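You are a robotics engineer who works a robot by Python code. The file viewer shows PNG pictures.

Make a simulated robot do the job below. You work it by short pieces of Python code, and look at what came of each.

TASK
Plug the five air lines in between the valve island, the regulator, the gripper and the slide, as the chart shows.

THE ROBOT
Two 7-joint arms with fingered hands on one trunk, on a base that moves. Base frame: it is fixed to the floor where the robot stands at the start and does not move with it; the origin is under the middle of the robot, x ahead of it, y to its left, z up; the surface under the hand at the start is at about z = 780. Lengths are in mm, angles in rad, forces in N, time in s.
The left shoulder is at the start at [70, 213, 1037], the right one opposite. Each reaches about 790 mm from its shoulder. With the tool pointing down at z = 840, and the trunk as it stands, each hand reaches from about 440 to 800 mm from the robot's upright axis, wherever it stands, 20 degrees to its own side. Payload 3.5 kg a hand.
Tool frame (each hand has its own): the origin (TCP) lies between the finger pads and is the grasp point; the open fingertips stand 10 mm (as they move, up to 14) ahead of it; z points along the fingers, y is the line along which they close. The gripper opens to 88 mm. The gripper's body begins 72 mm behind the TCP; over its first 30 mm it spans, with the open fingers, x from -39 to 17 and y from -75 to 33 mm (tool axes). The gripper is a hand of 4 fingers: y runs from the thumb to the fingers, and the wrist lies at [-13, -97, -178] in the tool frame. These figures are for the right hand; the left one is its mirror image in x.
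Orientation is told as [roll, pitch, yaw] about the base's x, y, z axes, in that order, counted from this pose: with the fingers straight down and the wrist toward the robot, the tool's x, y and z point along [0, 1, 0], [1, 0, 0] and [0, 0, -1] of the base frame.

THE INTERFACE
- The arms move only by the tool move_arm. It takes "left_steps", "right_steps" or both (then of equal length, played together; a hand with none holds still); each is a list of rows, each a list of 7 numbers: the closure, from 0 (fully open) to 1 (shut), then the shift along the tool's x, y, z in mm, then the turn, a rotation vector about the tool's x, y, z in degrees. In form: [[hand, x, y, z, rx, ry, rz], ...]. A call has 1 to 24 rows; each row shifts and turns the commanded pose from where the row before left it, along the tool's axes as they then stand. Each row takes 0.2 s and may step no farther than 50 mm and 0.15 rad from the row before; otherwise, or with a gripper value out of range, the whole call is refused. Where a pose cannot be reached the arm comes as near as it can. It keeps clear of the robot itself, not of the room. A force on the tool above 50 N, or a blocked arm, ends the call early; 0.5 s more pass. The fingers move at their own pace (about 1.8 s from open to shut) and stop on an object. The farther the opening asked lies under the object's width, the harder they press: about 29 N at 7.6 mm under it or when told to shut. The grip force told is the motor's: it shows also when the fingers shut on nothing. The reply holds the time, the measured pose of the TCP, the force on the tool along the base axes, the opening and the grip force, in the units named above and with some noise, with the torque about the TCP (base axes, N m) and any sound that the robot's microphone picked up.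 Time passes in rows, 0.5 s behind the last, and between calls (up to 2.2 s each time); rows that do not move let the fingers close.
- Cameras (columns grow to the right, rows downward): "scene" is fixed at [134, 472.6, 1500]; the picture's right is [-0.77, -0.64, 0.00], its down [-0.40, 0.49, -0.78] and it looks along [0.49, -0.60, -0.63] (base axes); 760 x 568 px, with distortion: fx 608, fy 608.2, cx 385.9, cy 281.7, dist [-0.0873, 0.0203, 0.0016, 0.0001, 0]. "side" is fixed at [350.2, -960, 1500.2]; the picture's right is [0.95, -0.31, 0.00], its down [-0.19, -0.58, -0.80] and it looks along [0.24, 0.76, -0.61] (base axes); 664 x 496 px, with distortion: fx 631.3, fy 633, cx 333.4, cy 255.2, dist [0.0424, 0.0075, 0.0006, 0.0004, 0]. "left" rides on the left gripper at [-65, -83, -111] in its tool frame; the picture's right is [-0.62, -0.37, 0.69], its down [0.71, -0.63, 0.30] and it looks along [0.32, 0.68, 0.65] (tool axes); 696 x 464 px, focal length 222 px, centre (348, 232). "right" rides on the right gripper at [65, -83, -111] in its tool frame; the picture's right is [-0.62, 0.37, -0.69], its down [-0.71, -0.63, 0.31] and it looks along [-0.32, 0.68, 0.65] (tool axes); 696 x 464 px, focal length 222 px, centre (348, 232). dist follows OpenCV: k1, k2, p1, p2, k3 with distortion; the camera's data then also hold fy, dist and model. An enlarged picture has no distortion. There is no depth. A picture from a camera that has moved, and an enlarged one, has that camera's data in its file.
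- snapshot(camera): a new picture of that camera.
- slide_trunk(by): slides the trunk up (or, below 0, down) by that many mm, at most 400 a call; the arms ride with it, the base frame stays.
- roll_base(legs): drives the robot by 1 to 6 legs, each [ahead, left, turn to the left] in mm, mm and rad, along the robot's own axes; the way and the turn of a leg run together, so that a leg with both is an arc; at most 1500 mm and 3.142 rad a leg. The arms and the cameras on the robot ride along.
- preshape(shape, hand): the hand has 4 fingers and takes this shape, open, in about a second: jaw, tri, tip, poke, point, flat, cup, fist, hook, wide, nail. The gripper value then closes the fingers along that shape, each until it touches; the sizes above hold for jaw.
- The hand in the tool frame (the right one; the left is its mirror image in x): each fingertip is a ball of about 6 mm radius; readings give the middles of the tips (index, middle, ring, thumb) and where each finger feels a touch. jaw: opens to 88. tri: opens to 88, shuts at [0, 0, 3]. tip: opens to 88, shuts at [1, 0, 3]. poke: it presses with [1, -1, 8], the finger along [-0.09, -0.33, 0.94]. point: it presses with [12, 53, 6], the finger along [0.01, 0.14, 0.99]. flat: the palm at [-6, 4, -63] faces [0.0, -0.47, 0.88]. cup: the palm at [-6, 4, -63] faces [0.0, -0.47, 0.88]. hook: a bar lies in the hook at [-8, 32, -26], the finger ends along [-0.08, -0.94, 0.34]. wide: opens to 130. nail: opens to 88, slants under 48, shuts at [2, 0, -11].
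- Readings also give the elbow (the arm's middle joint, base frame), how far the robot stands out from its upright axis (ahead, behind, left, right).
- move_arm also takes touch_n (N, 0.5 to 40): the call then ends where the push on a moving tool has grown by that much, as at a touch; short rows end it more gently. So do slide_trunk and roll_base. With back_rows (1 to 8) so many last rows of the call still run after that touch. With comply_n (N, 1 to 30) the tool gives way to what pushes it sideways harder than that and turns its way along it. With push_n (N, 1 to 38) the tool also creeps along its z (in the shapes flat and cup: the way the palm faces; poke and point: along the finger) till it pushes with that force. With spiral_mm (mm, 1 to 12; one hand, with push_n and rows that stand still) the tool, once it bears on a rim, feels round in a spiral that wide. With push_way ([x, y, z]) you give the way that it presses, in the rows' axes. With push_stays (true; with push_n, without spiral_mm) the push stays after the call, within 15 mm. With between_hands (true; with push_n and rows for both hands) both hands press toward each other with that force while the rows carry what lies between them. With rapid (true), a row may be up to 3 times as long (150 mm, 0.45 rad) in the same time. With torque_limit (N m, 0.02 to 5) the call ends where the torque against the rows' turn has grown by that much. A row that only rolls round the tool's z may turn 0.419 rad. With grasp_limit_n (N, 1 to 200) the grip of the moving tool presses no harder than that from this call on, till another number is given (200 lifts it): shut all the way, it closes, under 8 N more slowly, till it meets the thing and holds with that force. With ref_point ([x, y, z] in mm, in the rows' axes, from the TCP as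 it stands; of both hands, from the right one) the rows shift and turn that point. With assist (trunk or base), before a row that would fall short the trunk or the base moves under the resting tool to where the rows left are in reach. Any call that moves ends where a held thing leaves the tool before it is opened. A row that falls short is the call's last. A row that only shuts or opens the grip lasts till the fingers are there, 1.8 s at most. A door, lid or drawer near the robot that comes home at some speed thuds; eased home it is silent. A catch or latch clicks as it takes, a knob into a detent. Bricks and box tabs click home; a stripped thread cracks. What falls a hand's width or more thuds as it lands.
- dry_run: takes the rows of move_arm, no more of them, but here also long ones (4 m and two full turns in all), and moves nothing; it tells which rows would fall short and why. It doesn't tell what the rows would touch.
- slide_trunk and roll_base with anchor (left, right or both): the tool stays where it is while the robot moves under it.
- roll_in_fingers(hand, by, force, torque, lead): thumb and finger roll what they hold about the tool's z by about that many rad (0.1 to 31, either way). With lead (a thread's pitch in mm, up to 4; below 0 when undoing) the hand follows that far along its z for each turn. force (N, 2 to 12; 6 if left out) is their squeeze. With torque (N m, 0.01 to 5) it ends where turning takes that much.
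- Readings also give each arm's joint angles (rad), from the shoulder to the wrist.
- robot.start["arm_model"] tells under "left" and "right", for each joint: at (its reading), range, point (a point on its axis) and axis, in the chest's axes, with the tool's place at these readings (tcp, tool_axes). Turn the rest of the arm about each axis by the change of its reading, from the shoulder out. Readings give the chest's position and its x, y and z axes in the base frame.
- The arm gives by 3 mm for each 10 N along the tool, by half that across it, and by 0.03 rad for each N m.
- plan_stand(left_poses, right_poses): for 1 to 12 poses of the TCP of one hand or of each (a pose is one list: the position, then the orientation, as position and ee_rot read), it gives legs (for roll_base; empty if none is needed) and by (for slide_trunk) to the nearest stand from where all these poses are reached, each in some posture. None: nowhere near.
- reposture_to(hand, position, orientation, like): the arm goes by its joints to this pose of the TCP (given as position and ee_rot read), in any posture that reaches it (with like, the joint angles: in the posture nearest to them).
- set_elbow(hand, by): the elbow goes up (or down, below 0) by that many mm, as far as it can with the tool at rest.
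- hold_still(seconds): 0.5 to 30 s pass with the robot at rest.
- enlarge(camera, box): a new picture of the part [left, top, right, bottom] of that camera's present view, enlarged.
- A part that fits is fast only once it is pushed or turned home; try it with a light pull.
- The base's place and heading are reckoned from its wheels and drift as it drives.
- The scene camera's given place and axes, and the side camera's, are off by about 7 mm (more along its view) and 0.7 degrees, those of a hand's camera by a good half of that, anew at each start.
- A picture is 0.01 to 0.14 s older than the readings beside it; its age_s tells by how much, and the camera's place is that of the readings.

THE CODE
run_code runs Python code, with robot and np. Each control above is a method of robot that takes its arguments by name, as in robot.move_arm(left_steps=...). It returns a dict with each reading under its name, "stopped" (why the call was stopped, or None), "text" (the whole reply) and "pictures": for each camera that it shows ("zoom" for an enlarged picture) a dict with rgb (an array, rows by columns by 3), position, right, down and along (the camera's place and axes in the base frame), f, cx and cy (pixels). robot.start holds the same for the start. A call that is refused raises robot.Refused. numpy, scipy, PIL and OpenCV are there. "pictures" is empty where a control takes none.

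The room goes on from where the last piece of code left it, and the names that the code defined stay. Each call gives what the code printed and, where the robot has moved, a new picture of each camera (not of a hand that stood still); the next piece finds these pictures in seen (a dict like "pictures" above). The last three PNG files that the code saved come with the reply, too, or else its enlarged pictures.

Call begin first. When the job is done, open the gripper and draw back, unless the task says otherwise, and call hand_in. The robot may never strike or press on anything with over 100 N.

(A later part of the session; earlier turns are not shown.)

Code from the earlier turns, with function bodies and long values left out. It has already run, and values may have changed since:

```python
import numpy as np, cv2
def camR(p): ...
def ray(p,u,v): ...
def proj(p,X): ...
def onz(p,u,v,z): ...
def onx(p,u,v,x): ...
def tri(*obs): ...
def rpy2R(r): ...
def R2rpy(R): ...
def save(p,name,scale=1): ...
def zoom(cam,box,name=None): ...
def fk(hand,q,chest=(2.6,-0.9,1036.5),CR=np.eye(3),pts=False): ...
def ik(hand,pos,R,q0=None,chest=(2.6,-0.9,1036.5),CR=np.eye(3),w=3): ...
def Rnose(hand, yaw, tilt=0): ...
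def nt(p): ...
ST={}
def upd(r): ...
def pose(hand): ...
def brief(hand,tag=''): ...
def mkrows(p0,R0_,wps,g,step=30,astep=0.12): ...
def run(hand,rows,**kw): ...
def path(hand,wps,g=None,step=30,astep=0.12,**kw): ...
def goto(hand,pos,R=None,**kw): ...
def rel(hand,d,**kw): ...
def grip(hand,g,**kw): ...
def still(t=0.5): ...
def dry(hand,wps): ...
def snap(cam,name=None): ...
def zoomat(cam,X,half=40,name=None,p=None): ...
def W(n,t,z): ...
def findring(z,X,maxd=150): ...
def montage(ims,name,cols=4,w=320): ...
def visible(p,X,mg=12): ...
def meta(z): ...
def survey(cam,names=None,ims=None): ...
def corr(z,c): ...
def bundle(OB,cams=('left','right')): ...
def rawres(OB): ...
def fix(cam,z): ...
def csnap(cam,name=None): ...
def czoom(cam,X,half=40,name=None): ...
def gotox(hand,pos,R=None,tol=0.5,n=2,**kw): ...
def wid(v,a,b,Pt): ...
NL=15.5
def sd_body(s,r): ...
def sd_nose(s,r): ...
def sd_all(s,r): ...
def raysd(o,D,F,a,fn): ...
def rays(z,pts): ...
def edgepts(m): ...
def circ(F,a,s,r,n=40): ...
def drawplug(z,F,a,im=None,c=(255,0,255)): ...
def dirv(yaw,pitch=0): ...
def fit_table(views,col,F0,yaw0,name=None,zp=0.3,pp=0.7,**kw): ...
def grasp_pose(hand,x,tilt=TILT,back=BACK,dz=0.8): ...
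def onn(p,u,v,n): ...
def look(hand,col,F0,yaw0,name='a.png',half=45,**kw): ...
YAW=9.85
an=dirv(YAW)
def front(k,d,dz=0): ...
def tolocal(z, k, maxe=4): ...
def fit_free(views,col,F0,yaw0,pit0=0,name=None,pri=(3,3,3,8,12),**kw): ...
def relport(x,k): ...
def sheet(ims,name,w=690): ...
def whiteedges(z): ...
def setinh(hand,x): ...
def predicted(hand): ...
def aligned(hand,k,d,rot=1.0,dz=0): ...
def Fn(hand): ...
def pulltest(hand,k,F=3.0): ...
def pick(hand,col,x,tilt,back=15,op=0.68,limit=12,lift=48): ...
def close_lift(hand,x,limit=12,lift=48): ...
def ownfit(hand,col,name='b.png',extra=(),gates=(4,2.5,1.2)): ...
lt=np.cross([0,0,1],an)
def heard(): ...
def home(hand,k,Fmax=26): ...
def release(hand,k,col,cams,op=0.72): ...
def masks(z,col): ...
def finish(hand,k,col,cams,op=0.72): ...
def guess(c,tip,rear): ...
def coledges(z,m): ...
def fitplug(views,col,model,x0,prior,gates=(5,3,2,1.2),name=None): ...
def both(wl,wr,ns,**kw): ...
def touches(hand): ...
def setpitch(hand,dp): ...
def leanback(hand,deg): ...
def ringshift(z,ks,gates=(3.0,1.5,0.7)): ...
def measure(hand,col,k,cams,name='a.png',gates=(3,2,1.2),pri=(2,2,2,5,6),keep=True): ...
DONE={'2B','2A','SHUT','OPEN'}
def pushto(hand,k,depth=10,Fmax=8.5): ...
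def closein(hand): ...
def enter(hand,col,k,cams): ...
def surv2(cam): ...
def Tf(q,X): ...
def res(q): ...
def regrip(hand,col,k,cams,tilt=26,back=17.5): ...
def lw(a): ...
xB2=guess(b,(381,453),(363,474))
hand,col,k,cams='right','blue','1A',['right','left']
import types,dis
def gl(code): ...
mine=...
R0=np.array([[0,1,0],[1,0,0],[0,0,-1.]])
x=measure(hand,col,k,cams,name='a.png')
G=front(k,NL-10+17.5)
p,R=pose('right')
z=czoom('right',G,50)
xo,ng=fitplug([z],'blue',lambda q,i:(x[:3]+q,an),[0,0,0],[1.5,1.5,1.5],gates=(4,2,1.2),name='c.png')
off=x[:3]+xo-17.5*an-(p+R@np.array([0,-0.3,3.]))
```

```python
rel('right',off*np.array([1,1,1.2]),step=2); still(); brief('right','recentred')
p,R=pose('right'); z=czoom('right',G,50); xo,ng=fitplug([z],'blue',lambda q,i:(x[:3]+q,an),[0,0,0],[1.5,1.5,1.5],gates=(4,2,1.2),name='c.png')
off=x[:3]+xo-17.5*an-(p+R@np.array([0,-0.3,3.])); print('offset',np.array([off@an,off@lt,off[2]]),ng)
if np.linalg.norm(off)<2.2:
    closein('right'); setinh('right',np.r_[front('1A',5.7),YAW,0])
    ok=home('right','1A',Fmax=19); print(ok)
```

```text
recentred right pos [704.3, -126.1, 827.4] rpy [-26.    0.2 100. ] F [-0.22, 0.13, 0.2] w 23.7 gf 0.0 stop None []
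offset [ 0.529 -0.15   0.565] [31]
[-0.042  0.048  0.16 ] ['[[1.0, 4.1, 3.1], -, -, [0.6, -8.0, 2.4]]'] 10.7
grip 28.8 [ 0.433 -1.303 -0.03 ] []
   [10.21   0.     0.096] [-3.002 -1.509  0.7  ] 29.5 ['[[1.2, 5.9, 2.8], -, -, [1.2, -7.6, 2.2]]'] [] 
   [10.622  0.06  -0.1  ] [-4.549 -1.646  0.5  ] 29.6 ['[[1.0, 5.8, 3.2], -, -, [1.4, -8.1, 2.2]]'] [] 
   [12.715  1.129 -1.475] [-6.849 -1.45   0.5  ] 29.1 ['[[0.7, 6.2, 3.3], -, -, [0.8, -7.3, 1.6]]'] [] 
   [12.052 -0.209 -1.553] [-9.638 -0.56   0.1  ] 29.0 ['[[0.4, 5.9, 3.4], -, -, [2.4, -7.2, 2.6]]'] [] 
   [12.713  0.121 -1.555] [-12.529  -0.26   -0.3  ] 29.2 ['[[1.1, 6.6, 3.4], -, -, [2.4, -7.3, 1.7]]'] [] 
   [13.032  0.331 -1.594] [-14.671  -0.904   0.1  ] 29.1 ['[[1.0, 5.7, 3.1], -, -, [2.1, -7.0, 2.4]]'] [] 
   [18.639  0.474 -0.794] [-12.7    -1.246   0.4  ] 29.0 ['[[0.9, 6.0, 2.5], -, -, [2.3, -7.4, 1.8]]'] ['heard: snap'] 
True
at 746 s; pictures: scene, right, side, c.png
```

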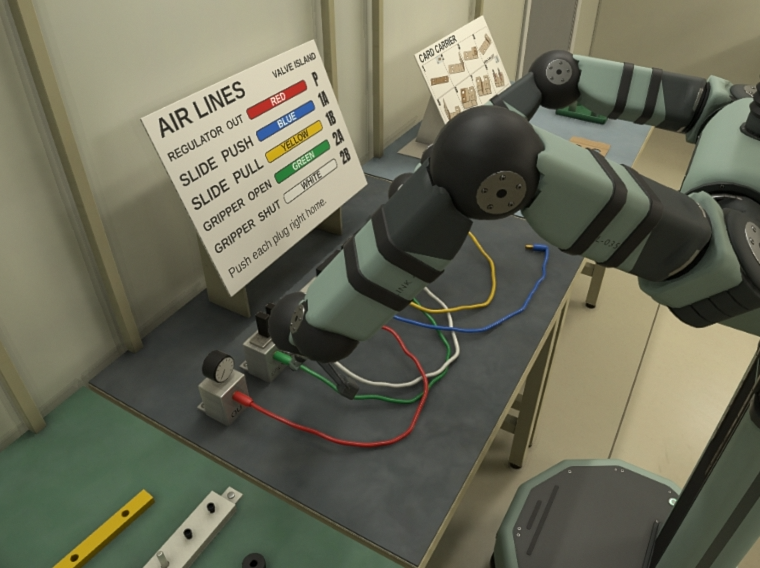

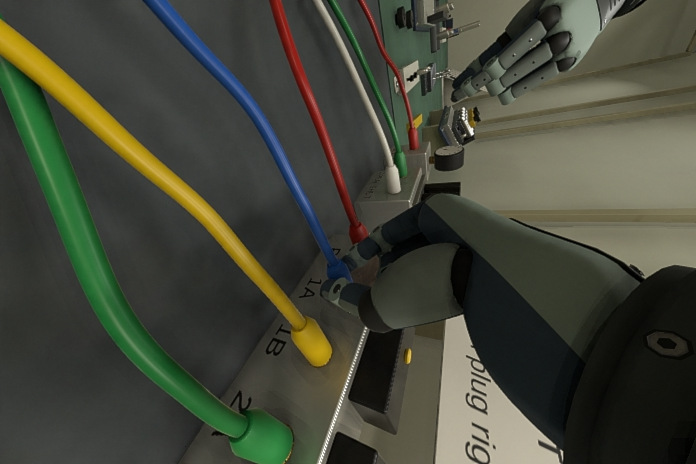

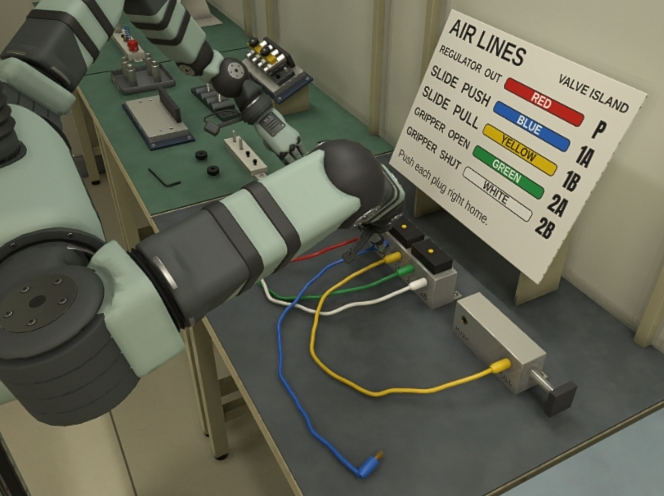

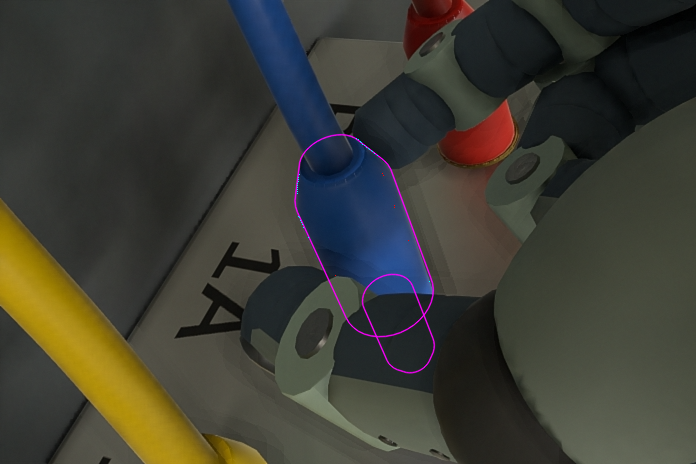

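```python
DONE.add('1A'); finish('right','1A','blue',['right','left'],op=0.76); brief('right','off')
```

```text
stop [18.966  0.555 -0.898] [-15.137  -1.838   1.8  ] []
  pull [-9.898 -1.184  1.07 ] [18.362  0.426 -0.848] []
  pull [-6.874 -0.309  0.16 ] [17.136 -0.246 -1.884] []
  pull [-1.029  2.026 -0.35 ] [15.718 -0.483 -2.332] []
  pull [-0.618  2.462 -0.32 ] [15.599 -0.636 -2.232] []
  pull [ 2.231  1.044 -0.29 ] [15.324 -0.492 -2.093] []
  pull [3.07  2.075 0.27 ] [17.135 -2.866 -1.593] []
  rest [1.789 1.242 0.4  ]
open right pos [710.4, -127.6, 825.7] rpy [-26.1   0.2 100. ] F [0.85, 0.49, 0.05] w 22.0 gf 0.0 stop None []
clear right pos [681.8, -134.7, 895.9] rpy [-26.1   0.2 100. ] F [-0.1, 0.29, -0.23] w 21.8 gf 0.0 stop None []
off right pos [681.8, -134.7, 895.9] rpy [-26.1   0.2 100. ] F [-0.1, 0.29, -0.23] w 21.8 gf 0.0 stop None []
at 760 s; pictures: scene, right, side, a.png
```

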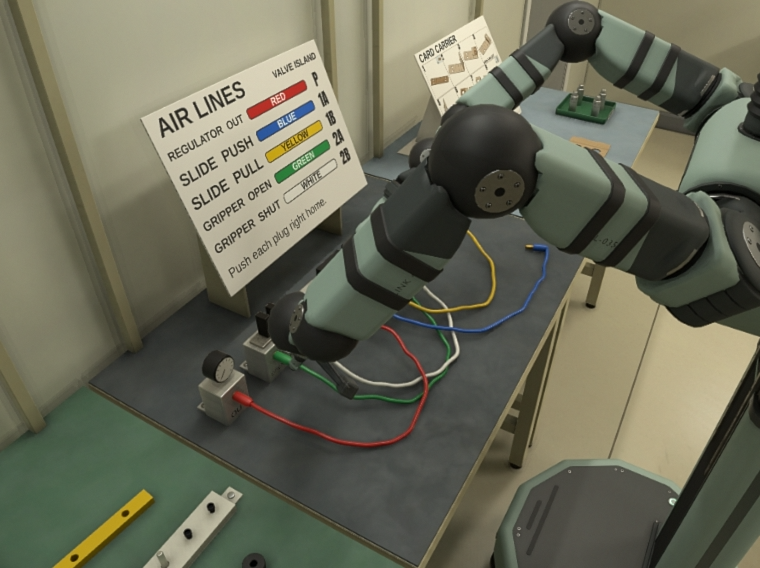

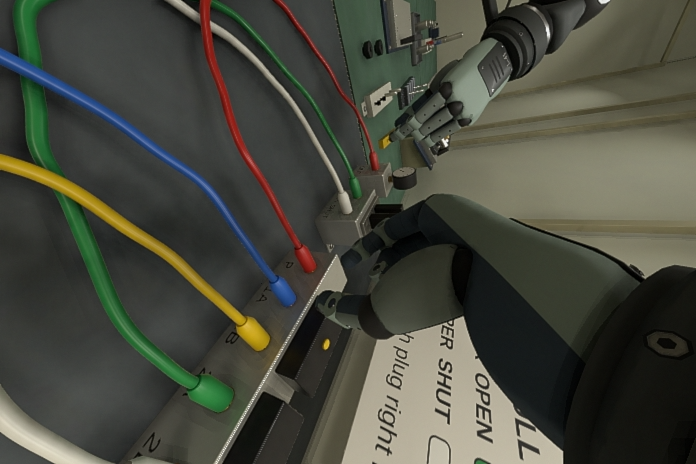

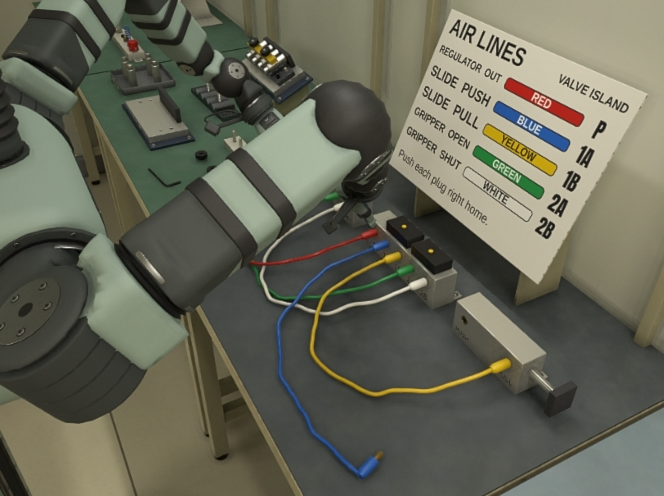

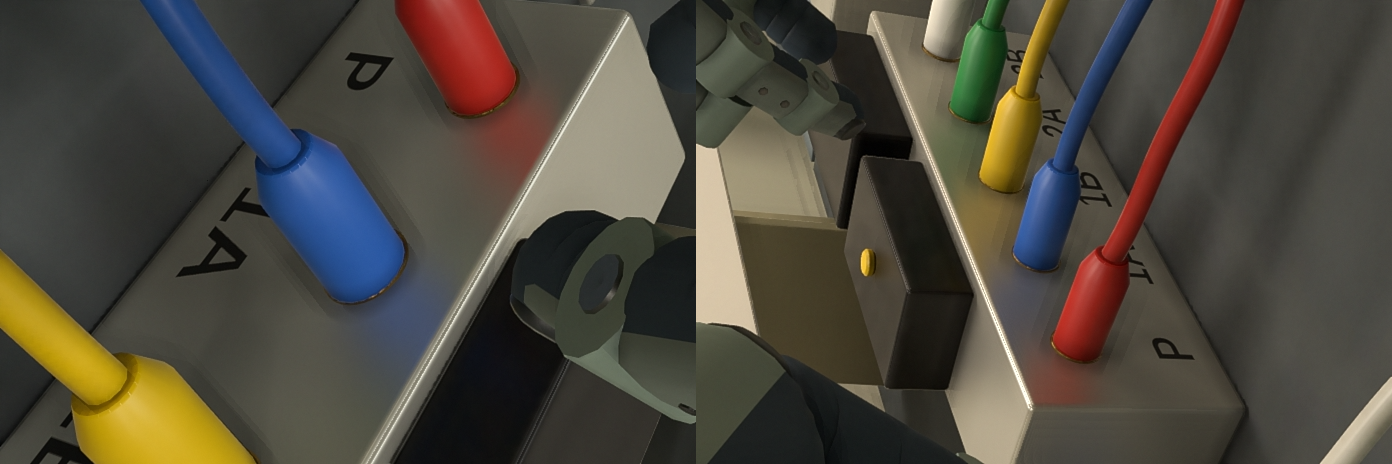

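```python
b=csnap('side'); zz=czoom('side',xB2[:3],50,'b.png'); xs=fit_table([zz],'blue',xB2[:3],xB2[3],'b.png'); print(xs)
Pg,Rg=grasp_pose('right',xs,tilt=30,back=16,dz=0)
wps=[(W(600,-400,920),Rnose('right',15,26)),(W(500,-560,900),Rnose('right',xs[3],30)),(Pg+np.array([0,0,55]),Rg)]
print(dry('right',wps+[(Pg,Rg)]))
```

```text
blue F [ 556.318 -511.316  786.692] nt [ 459.077 -600.152  786.692] yaw 29.7 pitch 0.1 good [116]
[ 556.318 -511.316  786.692   29.705    0.13 ]
every row is in reach
right fingertips at the last pose, as now bent (base frame): [[534.0, -504.0, 785.0], [530.0, -528.0, 826.0], [539.0, -526.0, 839.0], [551.0, -533.0, 785.0]]
at 760 s; pictures: scene, side, b.png
```

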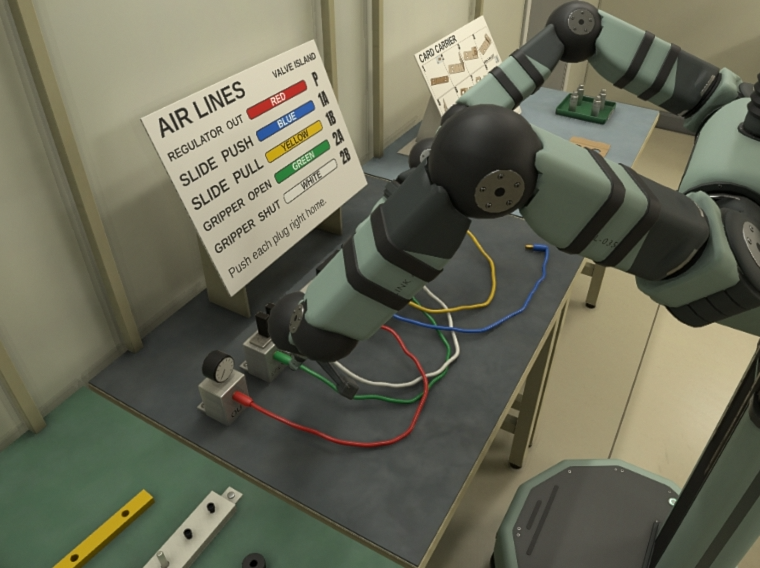

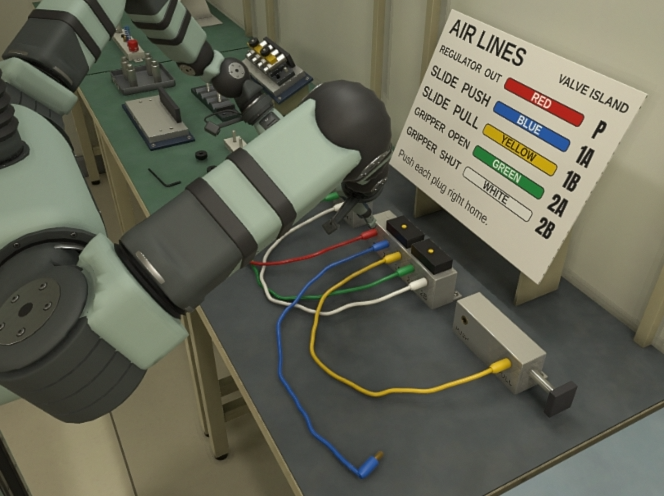

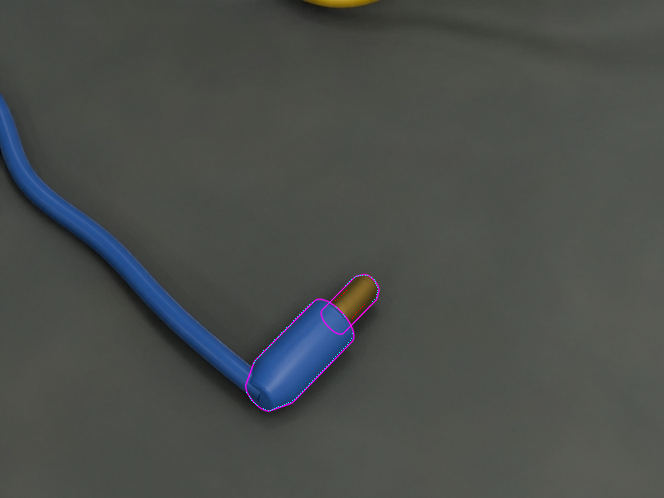

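```python
path('right',wps,g=0.69,step=22,touch_n=None) if False else path('right',wps,g=0.69,step=22)
x=look('right','blue',xs[:3],xs[3],'a.png'); brief('right','above')
```

```text
blue F [ 555.837 -510.545  786.743] nt [ 458.738 -599.309  786.743] yaw 29.7 pitch 0.3 good [204]
above right pos [539.4, -518.3, 845.5] rpy [-30.1   0.1 119.7] F [0.0, 0.08, -0.05] w 26.6 gf 0.1 stop None []
at 766 s; pictures: scene, right, side, a.png
```

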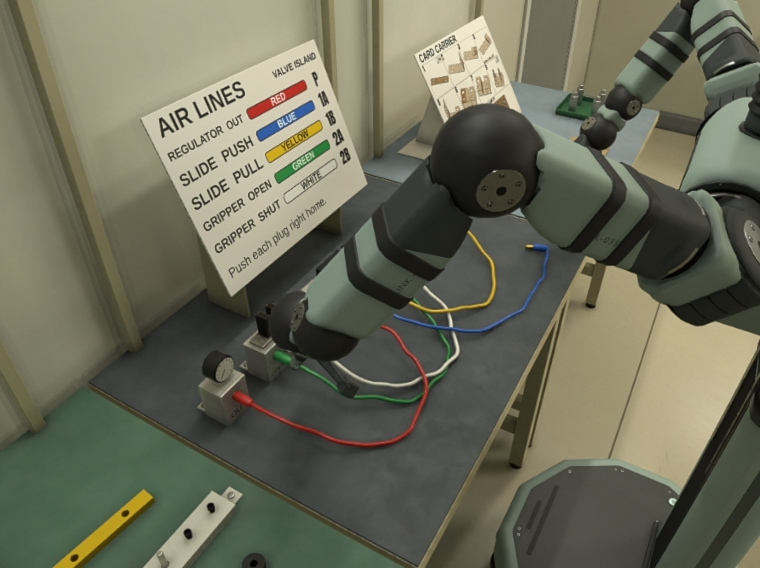

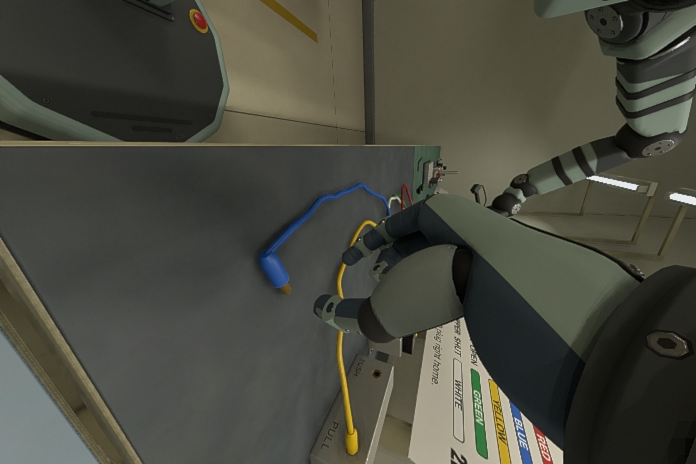

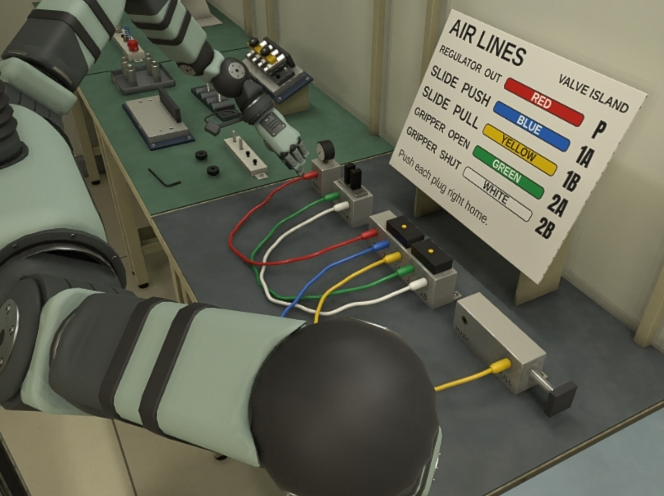

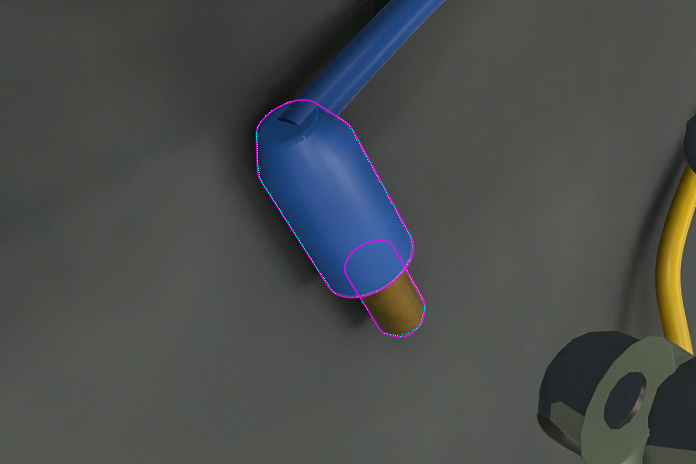

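```python
x1=pick('right','blue',x,30,back=15,op=0.69); print(x1)
```

```text
blue F [ 555.183 -509.837  786.704] nt [ 458.216 -598.497  786.704] yaw 30.0 pitch 0.0 good [140]
STOPPED stopped in row 7 (right hand): the force on the tool changed by as much as was asked; the commanded pose now lies on the row's line, as far along as the tool got
down right pos [541.4, -518.7, 790.7] rpy [-30.   -0.2 120.1] F [-0.2, -0.3, 0.1] w 27.6 gf 0.1 stop stopped in row 7 (right hand): the force on the tool changed by as much as was asked; the commanded pose now lies on the row's line, as far along as the tool got []
aim [ 540.891 -518.083  789.298]
[ 555.183 -509.837  786.704   29.986    0.015]
at 771 s; pictures: scene, right, side, a.png
```

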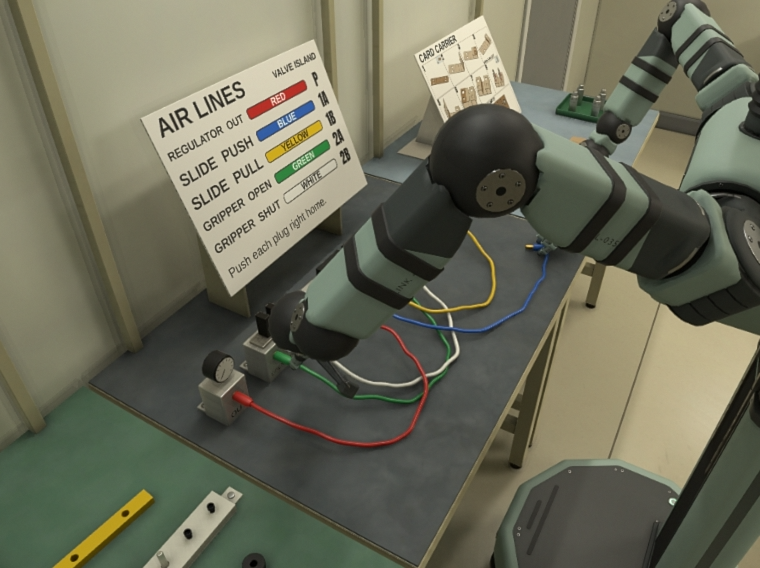

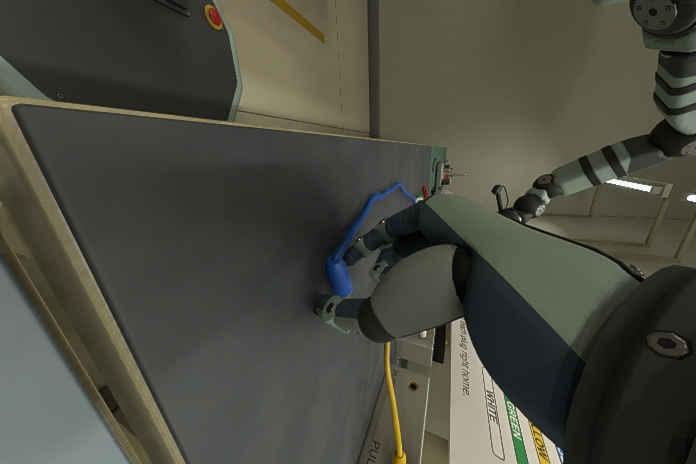

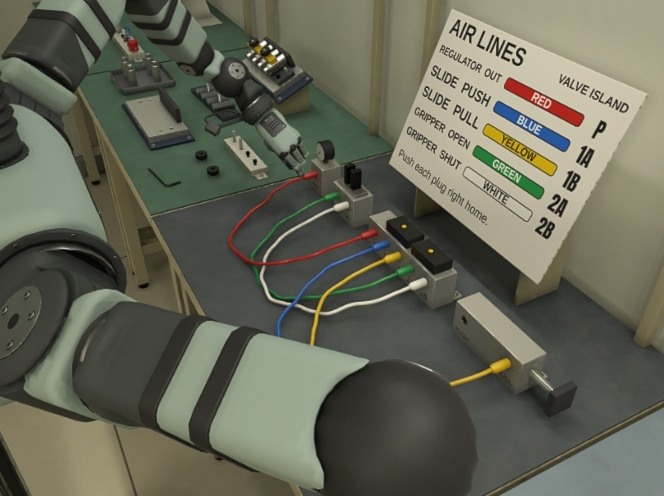

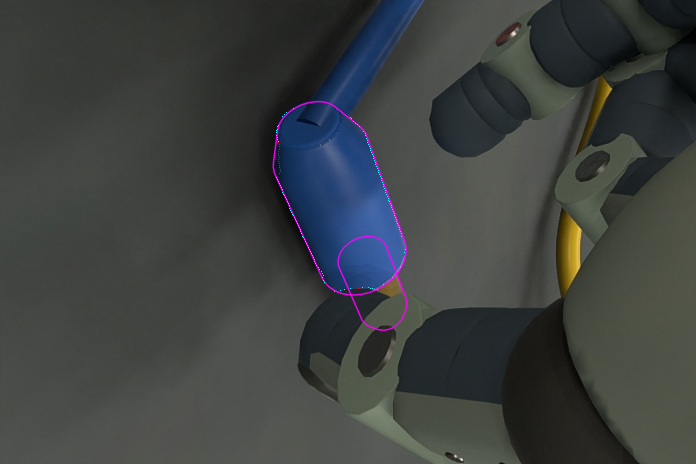

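```python
close_lift('right',x1,limit=12,lift=55)
print(ownfit('right','blue','b.png'))
if ST['right_grasp_force']>4 and touches('right'):
    wps=[(W(530,-540,860),Rnose('right',18,28)),(front('PUSH',95,14),Rnose('right',YAW,24))]
    print(dry('right',wps)); path('right',wps,step=12); still(); brief('right','carried')
    print(ownfit('right','blue','a.png'))
```

```text
shut right pos [542.3, -518.0, 790.9] rpy [-30.   -0.2 120.1] F [0.44, 0.16, 3.56] w 8.0 gf 11.9 stop None ['right_touch: [[2.3, 9.1, 5.3], -, -, [0.1, -4.5, 3.4]]']
in hand (array([-11.094,  -1.   ,  11.259]), array([-0.866, -0.002,  0.5  ]))
lifted right pos [540.6, -518.1, 843.7] rpy [-29.9  -0.1 120. ] F [0.0, 0.29, -0.25] w 9.4 gf 5.0 stop None ['right_touch: [[0.0, 7.9, 2.8], -, -, [-0.3, -4.1, 3.2]]']
own fit [ 0.301  1.094 -0.735 -0.003 -0.028] [106] yaw,pitch [28.341 -0.002] (array([-10.807,  -0.287,  10.489]), array([-0.867, -0.03 ,  0.498]))
[ 553.376 -511.041  839.981   28.341   -0.002]
every row is in reach
right fingertips at the last pose, as now bent (base frame): [[676.0, -352.0, 837.0], [664.0, -367.0, 887.0], [674.0, -367.0, 899.0], [679.0, -372.0, 838.0]]
carried right pos [675.7, -362.2, 841.6] rpy [-24.1  -0.1 100. ] F [0.02, 0.06, -0.51] w 9.7 gf 5.3 stop None ['right_touch: [[-0.5, 7.6, 2.8], -, -, [-0.3, -5.8, 3.1]]']
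own fit [-0.169 -0.17   0.223  0.001  0.016] [59] yaw,pitch [ 9.291 -5.764] (array([-10.976,  -0.243,  10.721]), array([-0.867, -0.013,  0.498]))
[ 689.919 -359.919  836.3      9.291   -5.764]
at 781 s; pictures: scene, right, side, b.png, a.png
```

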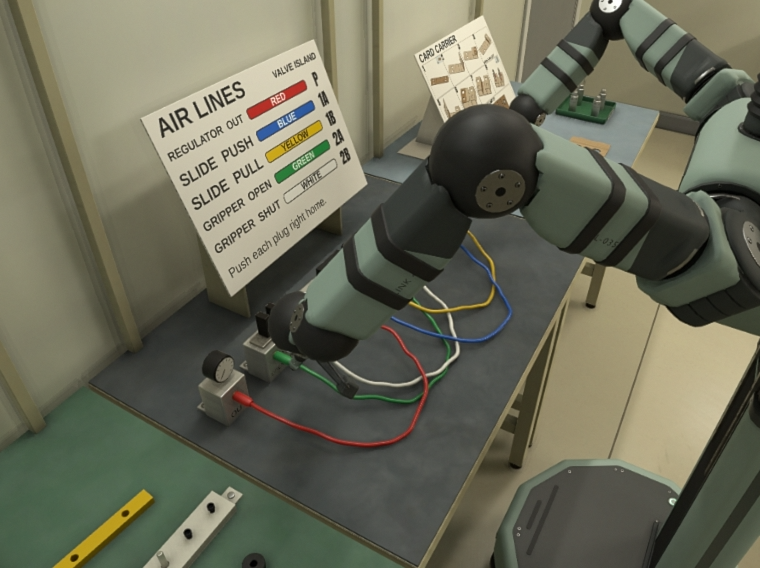

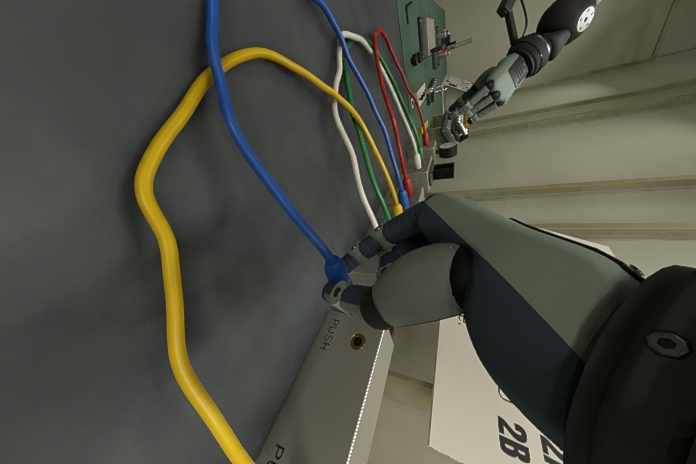

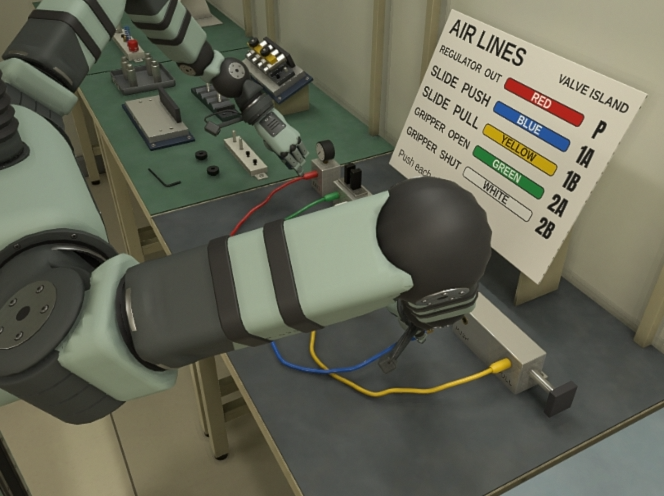

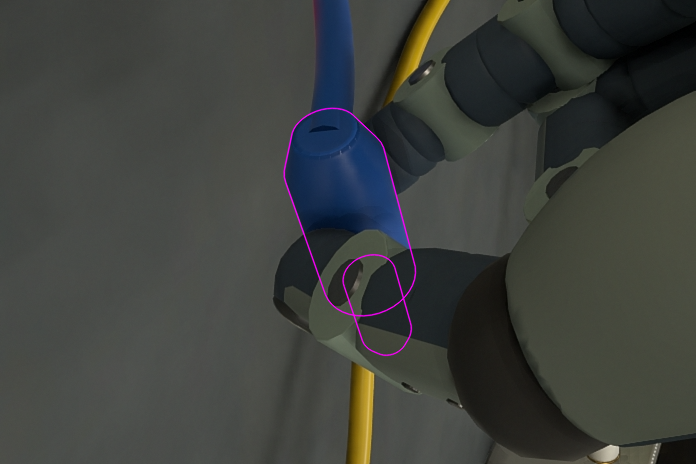

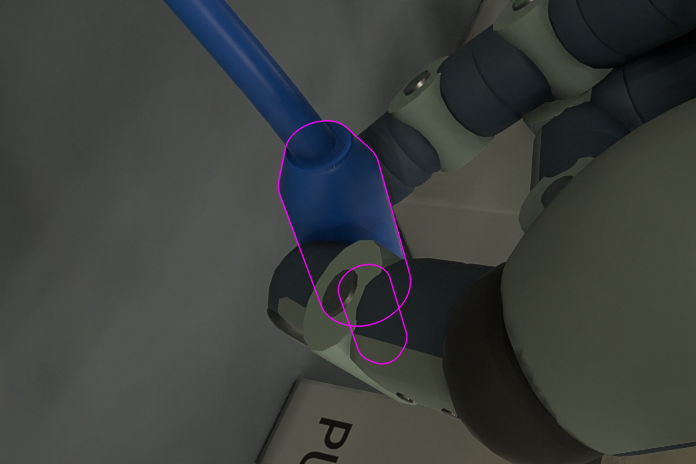

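```python
wl=[(W(610,-120,915),Rnose('left',18,26)),(W(620,-258,893),Rnose('left',18,26))]
d_=dry('left',wl); print(d_)
if str(d_).startswith('every'):
    path('left',wl,step=22); brief('left','watch')
    P,R=aligned('right','PUSH',45); goto('right',P,R,step=6,astep=0.04,touch_n=4); still()
    x=measure('right','blue','PUSH',['right','left'],name='b.png',gates=(5,3,1.3))
    P,R=aligned('right','PUSH',28,rot=0.5); goto('right',P,R,step=5,astep=0.04,touch_n=4); still()
    x=measure('right','blue','PUSH',['right','left'],name='a.png'); brief('right','d28')
```

```text
every row is in reach
left fingertips at the last pose, as now bent (base frame): [[662.0, -162.0, 888.0], [644.0, -147.0, 931.0], [652.0, -141.0, 942.0], [652.0, -130.0, 889.0]]
watch left pos [654.3, -146.8, 893.6] rpy [ 26.   -0.2 -71.9] F [-1.0, 0.2, -0.1] w 18.6 gf 0.1 stop None ['right_touch: [[0.9, 6.0, 2.4], -, -, [-0.4, -5.3, 3.0]]']
1 right ring shift [-1.155  1.196]; left ring shift [0.062 0.983]; 
 PUSH tip rel [-42.63    0.302  -0.527] yaw -0.5 pitch 1.0 [61, 55] | predicted [-44.81    0.451   0.604]
1 right ring shift [ 0.02  -0.263]; left ring shift [0.179 1.215]; 
 PUSH tip rel [-27.27    1.354   0.441] yaw -1.0 pitch 1.6 [52, 41] | predicted [-27.135  -0.388  -0.354]
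d28 right pos [710.3, -356.1, 829.0] rpy [-29.5   0.2 100.4] F [0.22, 0.17, -0.53] w 9.7 gf 5.3 stop None ['right_touch: [[0.7, 7.2, 2.8], -, -, [-0.2, -5.4, 3.4]]']
at 788 s; pictures: scene, right, left, side, b.png, a.png
```

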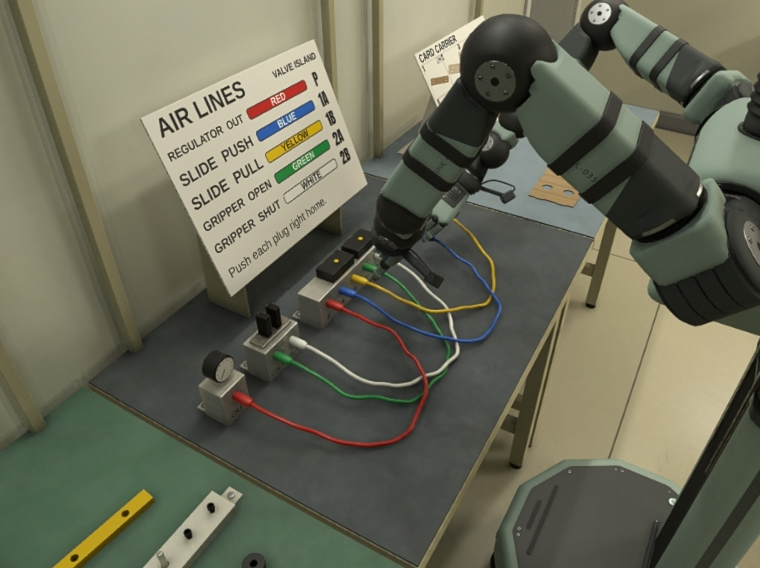

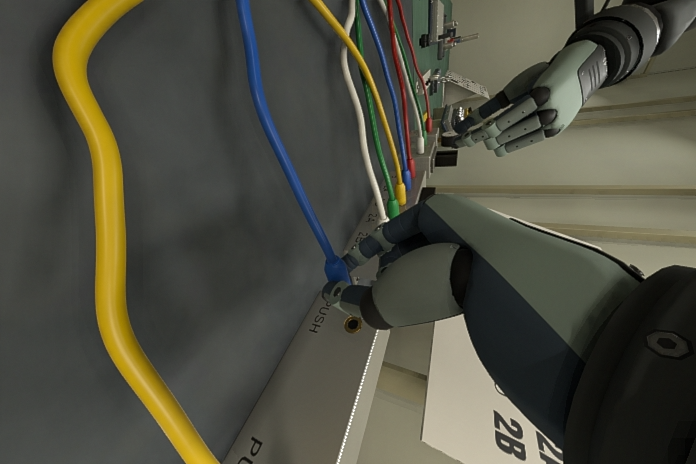

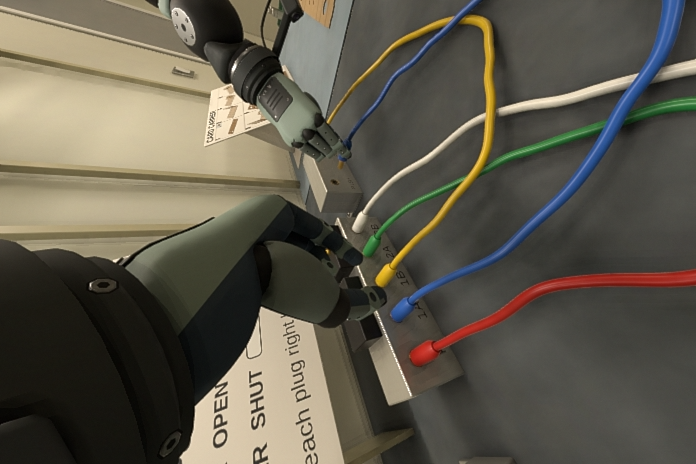

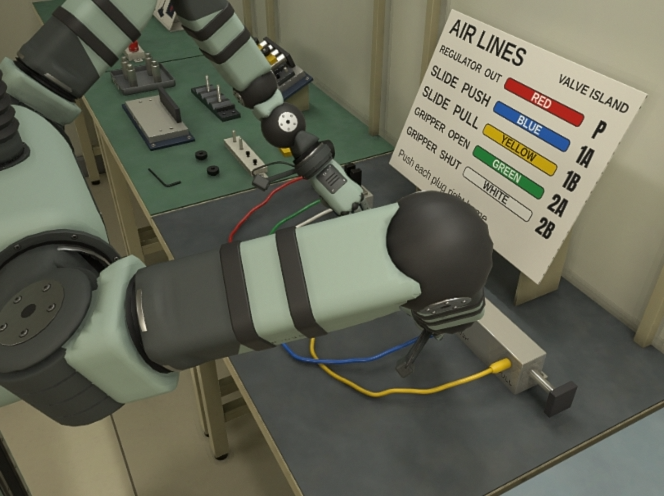

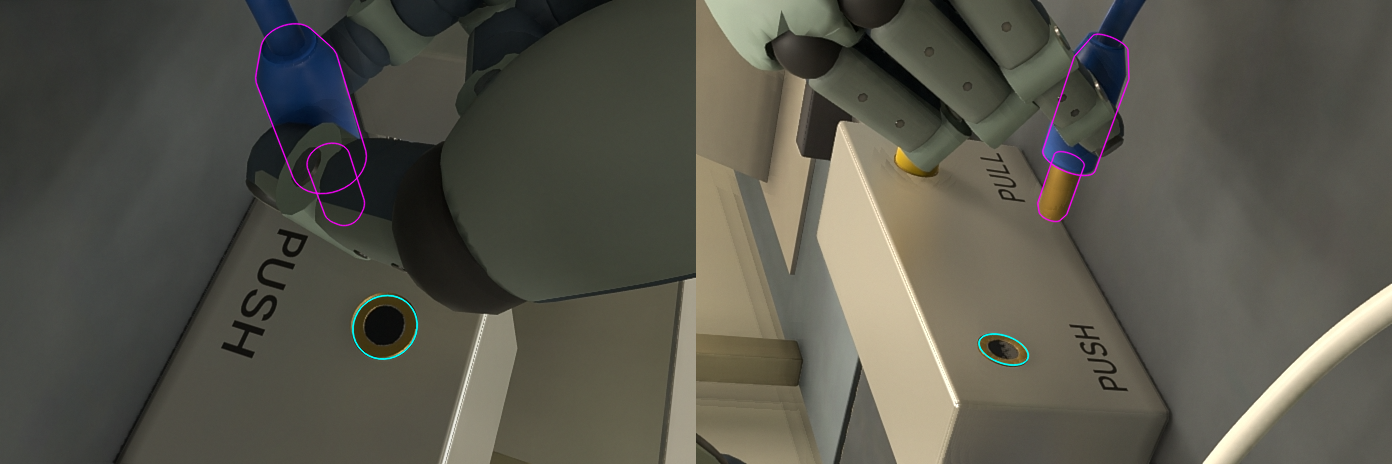

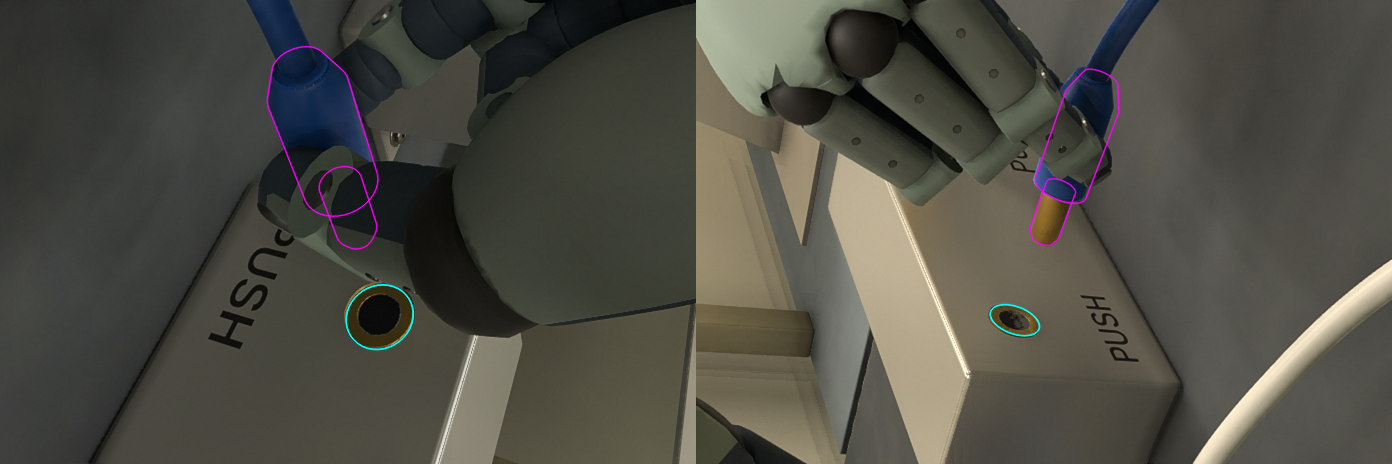

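```python
print(enter('right','blue','PUSH',['right','left'])); brief('right','entered'); print(Fn('right'))
```

```text
1 right ring shift [0.865 0.871]; left ring shift [0.006 1.004]; 
 PUSH tip rel [-16.996  -1.684  -0.343] yaw 0.4 pitch -0.8 [60, 47] | predicted [-17.251  -0.836  -1.196]
far right pos [720.8, -357.1, 828.2] rpy [-28.    0.1 101.5] F [0.22, 0.2, -0.13] w 9.7 gf 5.2 stop None ['right_touch: [[0.0, 7.1, 1.8], -, -, [0.1, -5.9, 2.6]]']
0 right ring shift None; left ring shift [0.401 0.608]; 
 PUSH tip rel [-5.374  0.519 -0.619] yaw 1.0 pitch -1.9 [61, 33] | predicted [-3.812  0.595  0.357]
STOPPED stopped in row 7 (right hand): the force on the tool changed by as much as was asked; the commanded pose now lies on the row's line, as far along as the tool got
in right pos [743.6, -350.3, 830.1] rpy [-28.    0.1 101.4] F [-0.7, -1.2, -0.6] w 9.7 gf 9.9 stop stopped in row 7 (right hand): the force on the tool changed by as much as was asked; the commanded pose now lies on the row's line, as far along as the tool got ['right_touch: [[1.0, 6.9, 2.7], -, -, [-0.4, -5.6, 2.4]]']
[5.065 1.009 0.55 ] [-0.895 -1.063 -0.6  ]
0 right ring shift None; left ring shift [0.179 1.215]; 
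 PUSH tip rel [3.619 0.1   0.535] yaw 1.3 pitch -2.5 [54, 14] | predicted [5.065 1.009 0.55 ]
[3.619 0.1   0.535]
entered right pos [743.6, -350.3, 830.1] rpy [-28.    0.1 101.4] F [-0.7, -1.2, -0.6] w 9.7 gf 9.9 stop stopped in row 7 (right hand): the force on the tool changed by as much as was asked; the commanded pose now lies on the row's line, as far along as the tool got ['right_touch: [[1.0, 6.9, 2.7], -, -, [-0.4, -5.6, 2.4]]']
[-0.895 -1.063 -0.6  ]
at 794 s; pictures: scene, right, side, c.png, b.png, a.png
```

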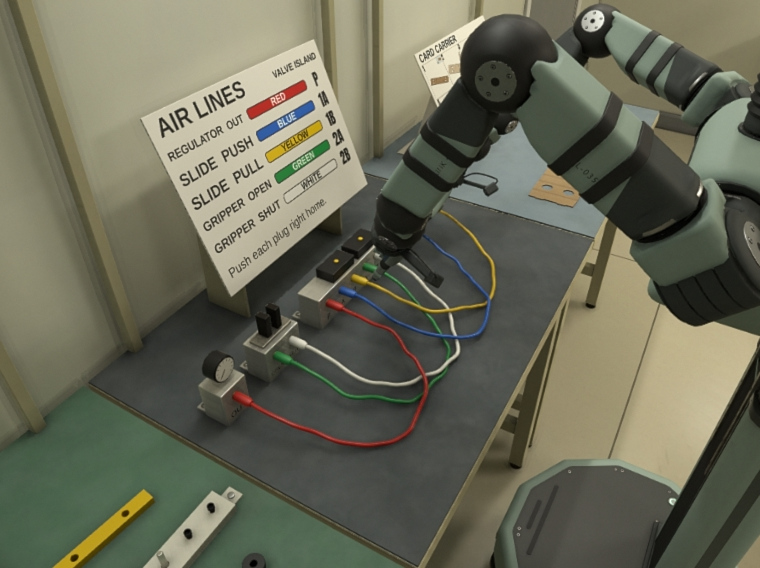

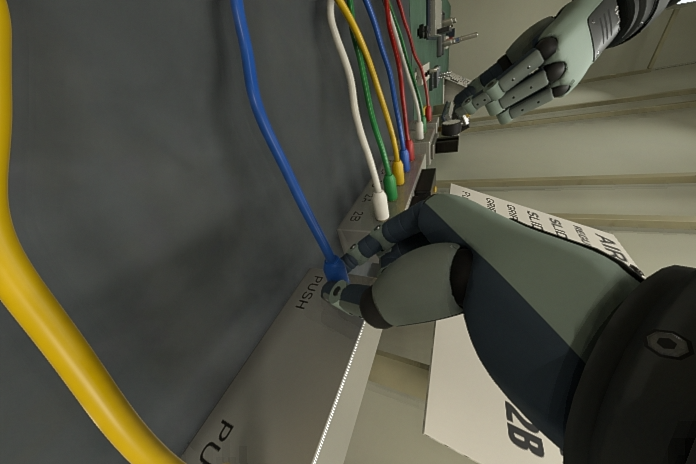

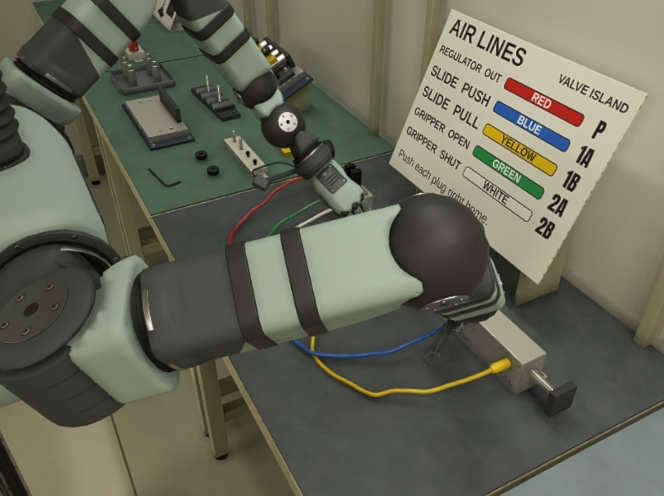

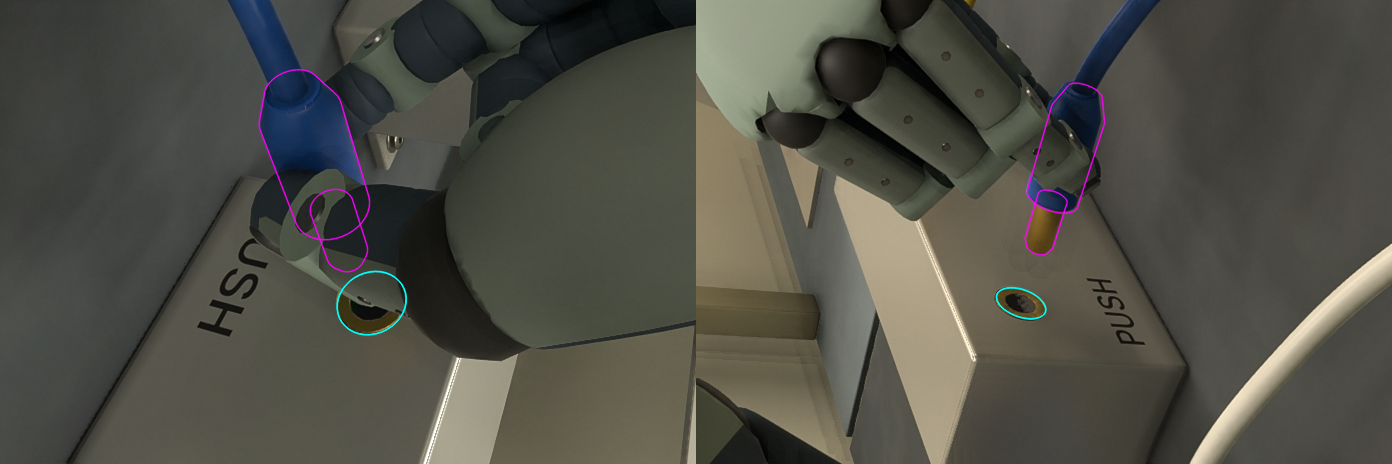

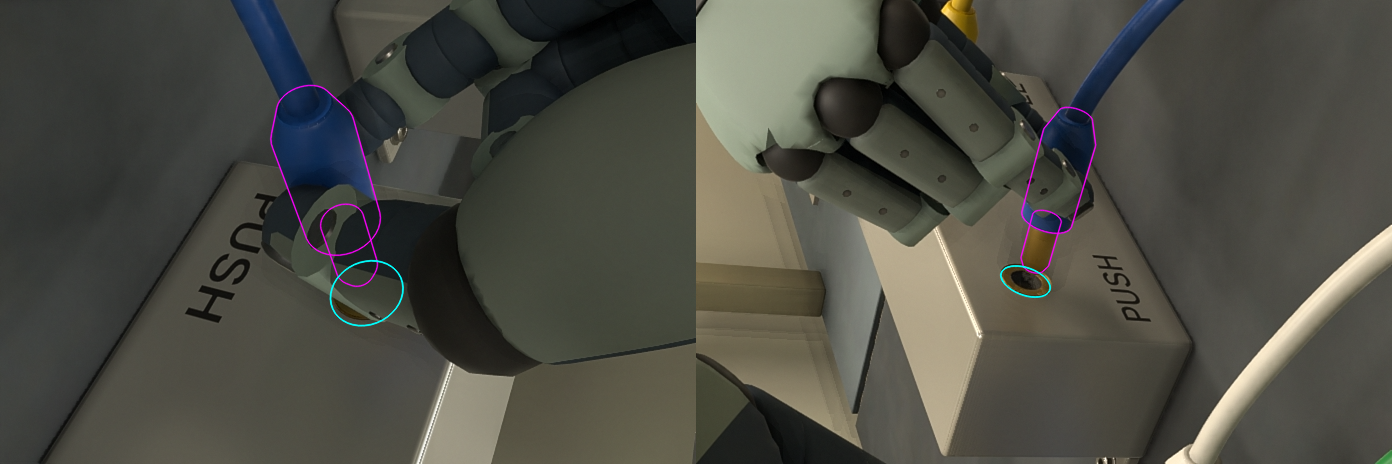

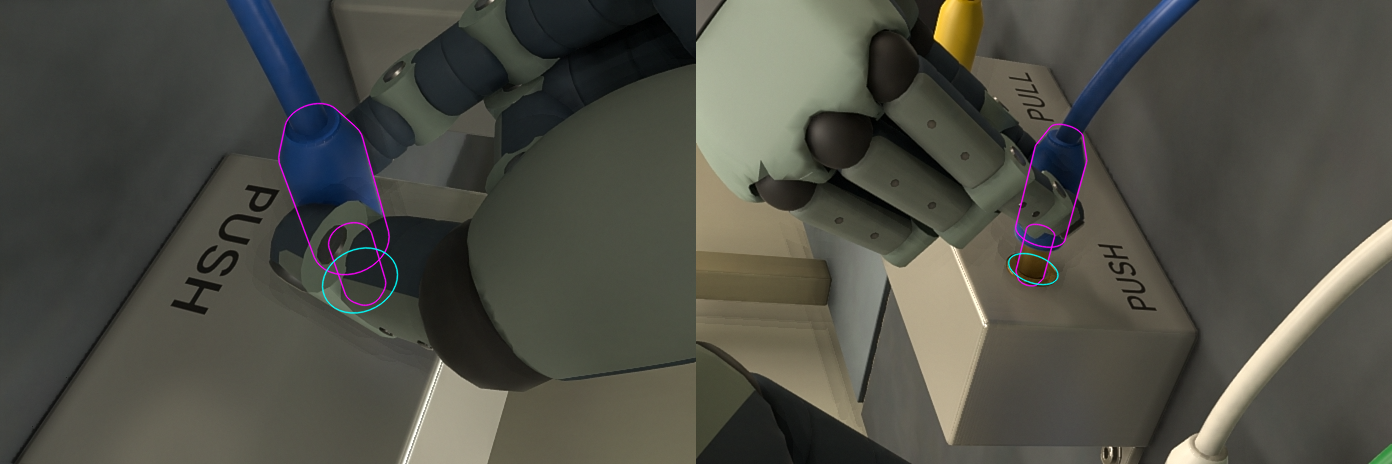

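```python
pushto('right','PUSH',depth=10.5,Fmax=8.5); still()
x=measure('right','blue','PUSH',['right','left'],name='a.png'); z1=czoom('left',front('PUSH',6),18,'b.png'); print(ST['right_fingertips'],Fn('right'))
```

```text
[4.077 0.606 0.617] [-3.097 -0.883  0.   ] ['[[1.0, 7.3, 3.5], -, -, [1.5, -6.1, 1.4]]'] []
   [ 4.157  0.56  -0.584] [-5.359  0.118  1.4  ] ['[[1.1, 7.0, 2.7], -, -, [1.3, -6.6, 2.3]]'] []
   [ 6.529 -0.458  1.375] [-2.185  0.278 -0.7  ] ['[[0.9, 7.4, 3.1], -, -, [0.6, -6.3, 1.5]]'] []
   [8.454 1.337 0.216] [-4.558 -0.528 -0.6  ] ['[[1.7, 7.0, 2.5], -, -, [0.1, -5.9, 1.6]]'] []
   [8.83  1.743 0.287] [-5.676 -0.537 -0.2  ] ['[[1.1, 7.2, 3.1], -, -, [1.5, -5.6, 2.2]]'] []
   [ 8.693  0.979 -1.212] [-8.897 -0.384  0.3  ] ['[[1.9, 6.3, 2.9], -, -, [1.2, -6.1, 1.6]]'] []
0 right ring shift None; left ring shift None; 
 PUSH tip rel [ 8.63   1.096 -0.352] yaw -0.6 pitch -0.1 [62, 24] | predicted [ 8.699  0.861 -1.283]
[[0.8, 9.8, 3.3], [-7.6, -2.2, -50.2], [-21.2, -4.2, -54.8], [0.8, -8.3, 2.3]] [-7.631 -0.573  0.51 ]
at 800 s; pictures: scene, right, side, a.png, b.png
```

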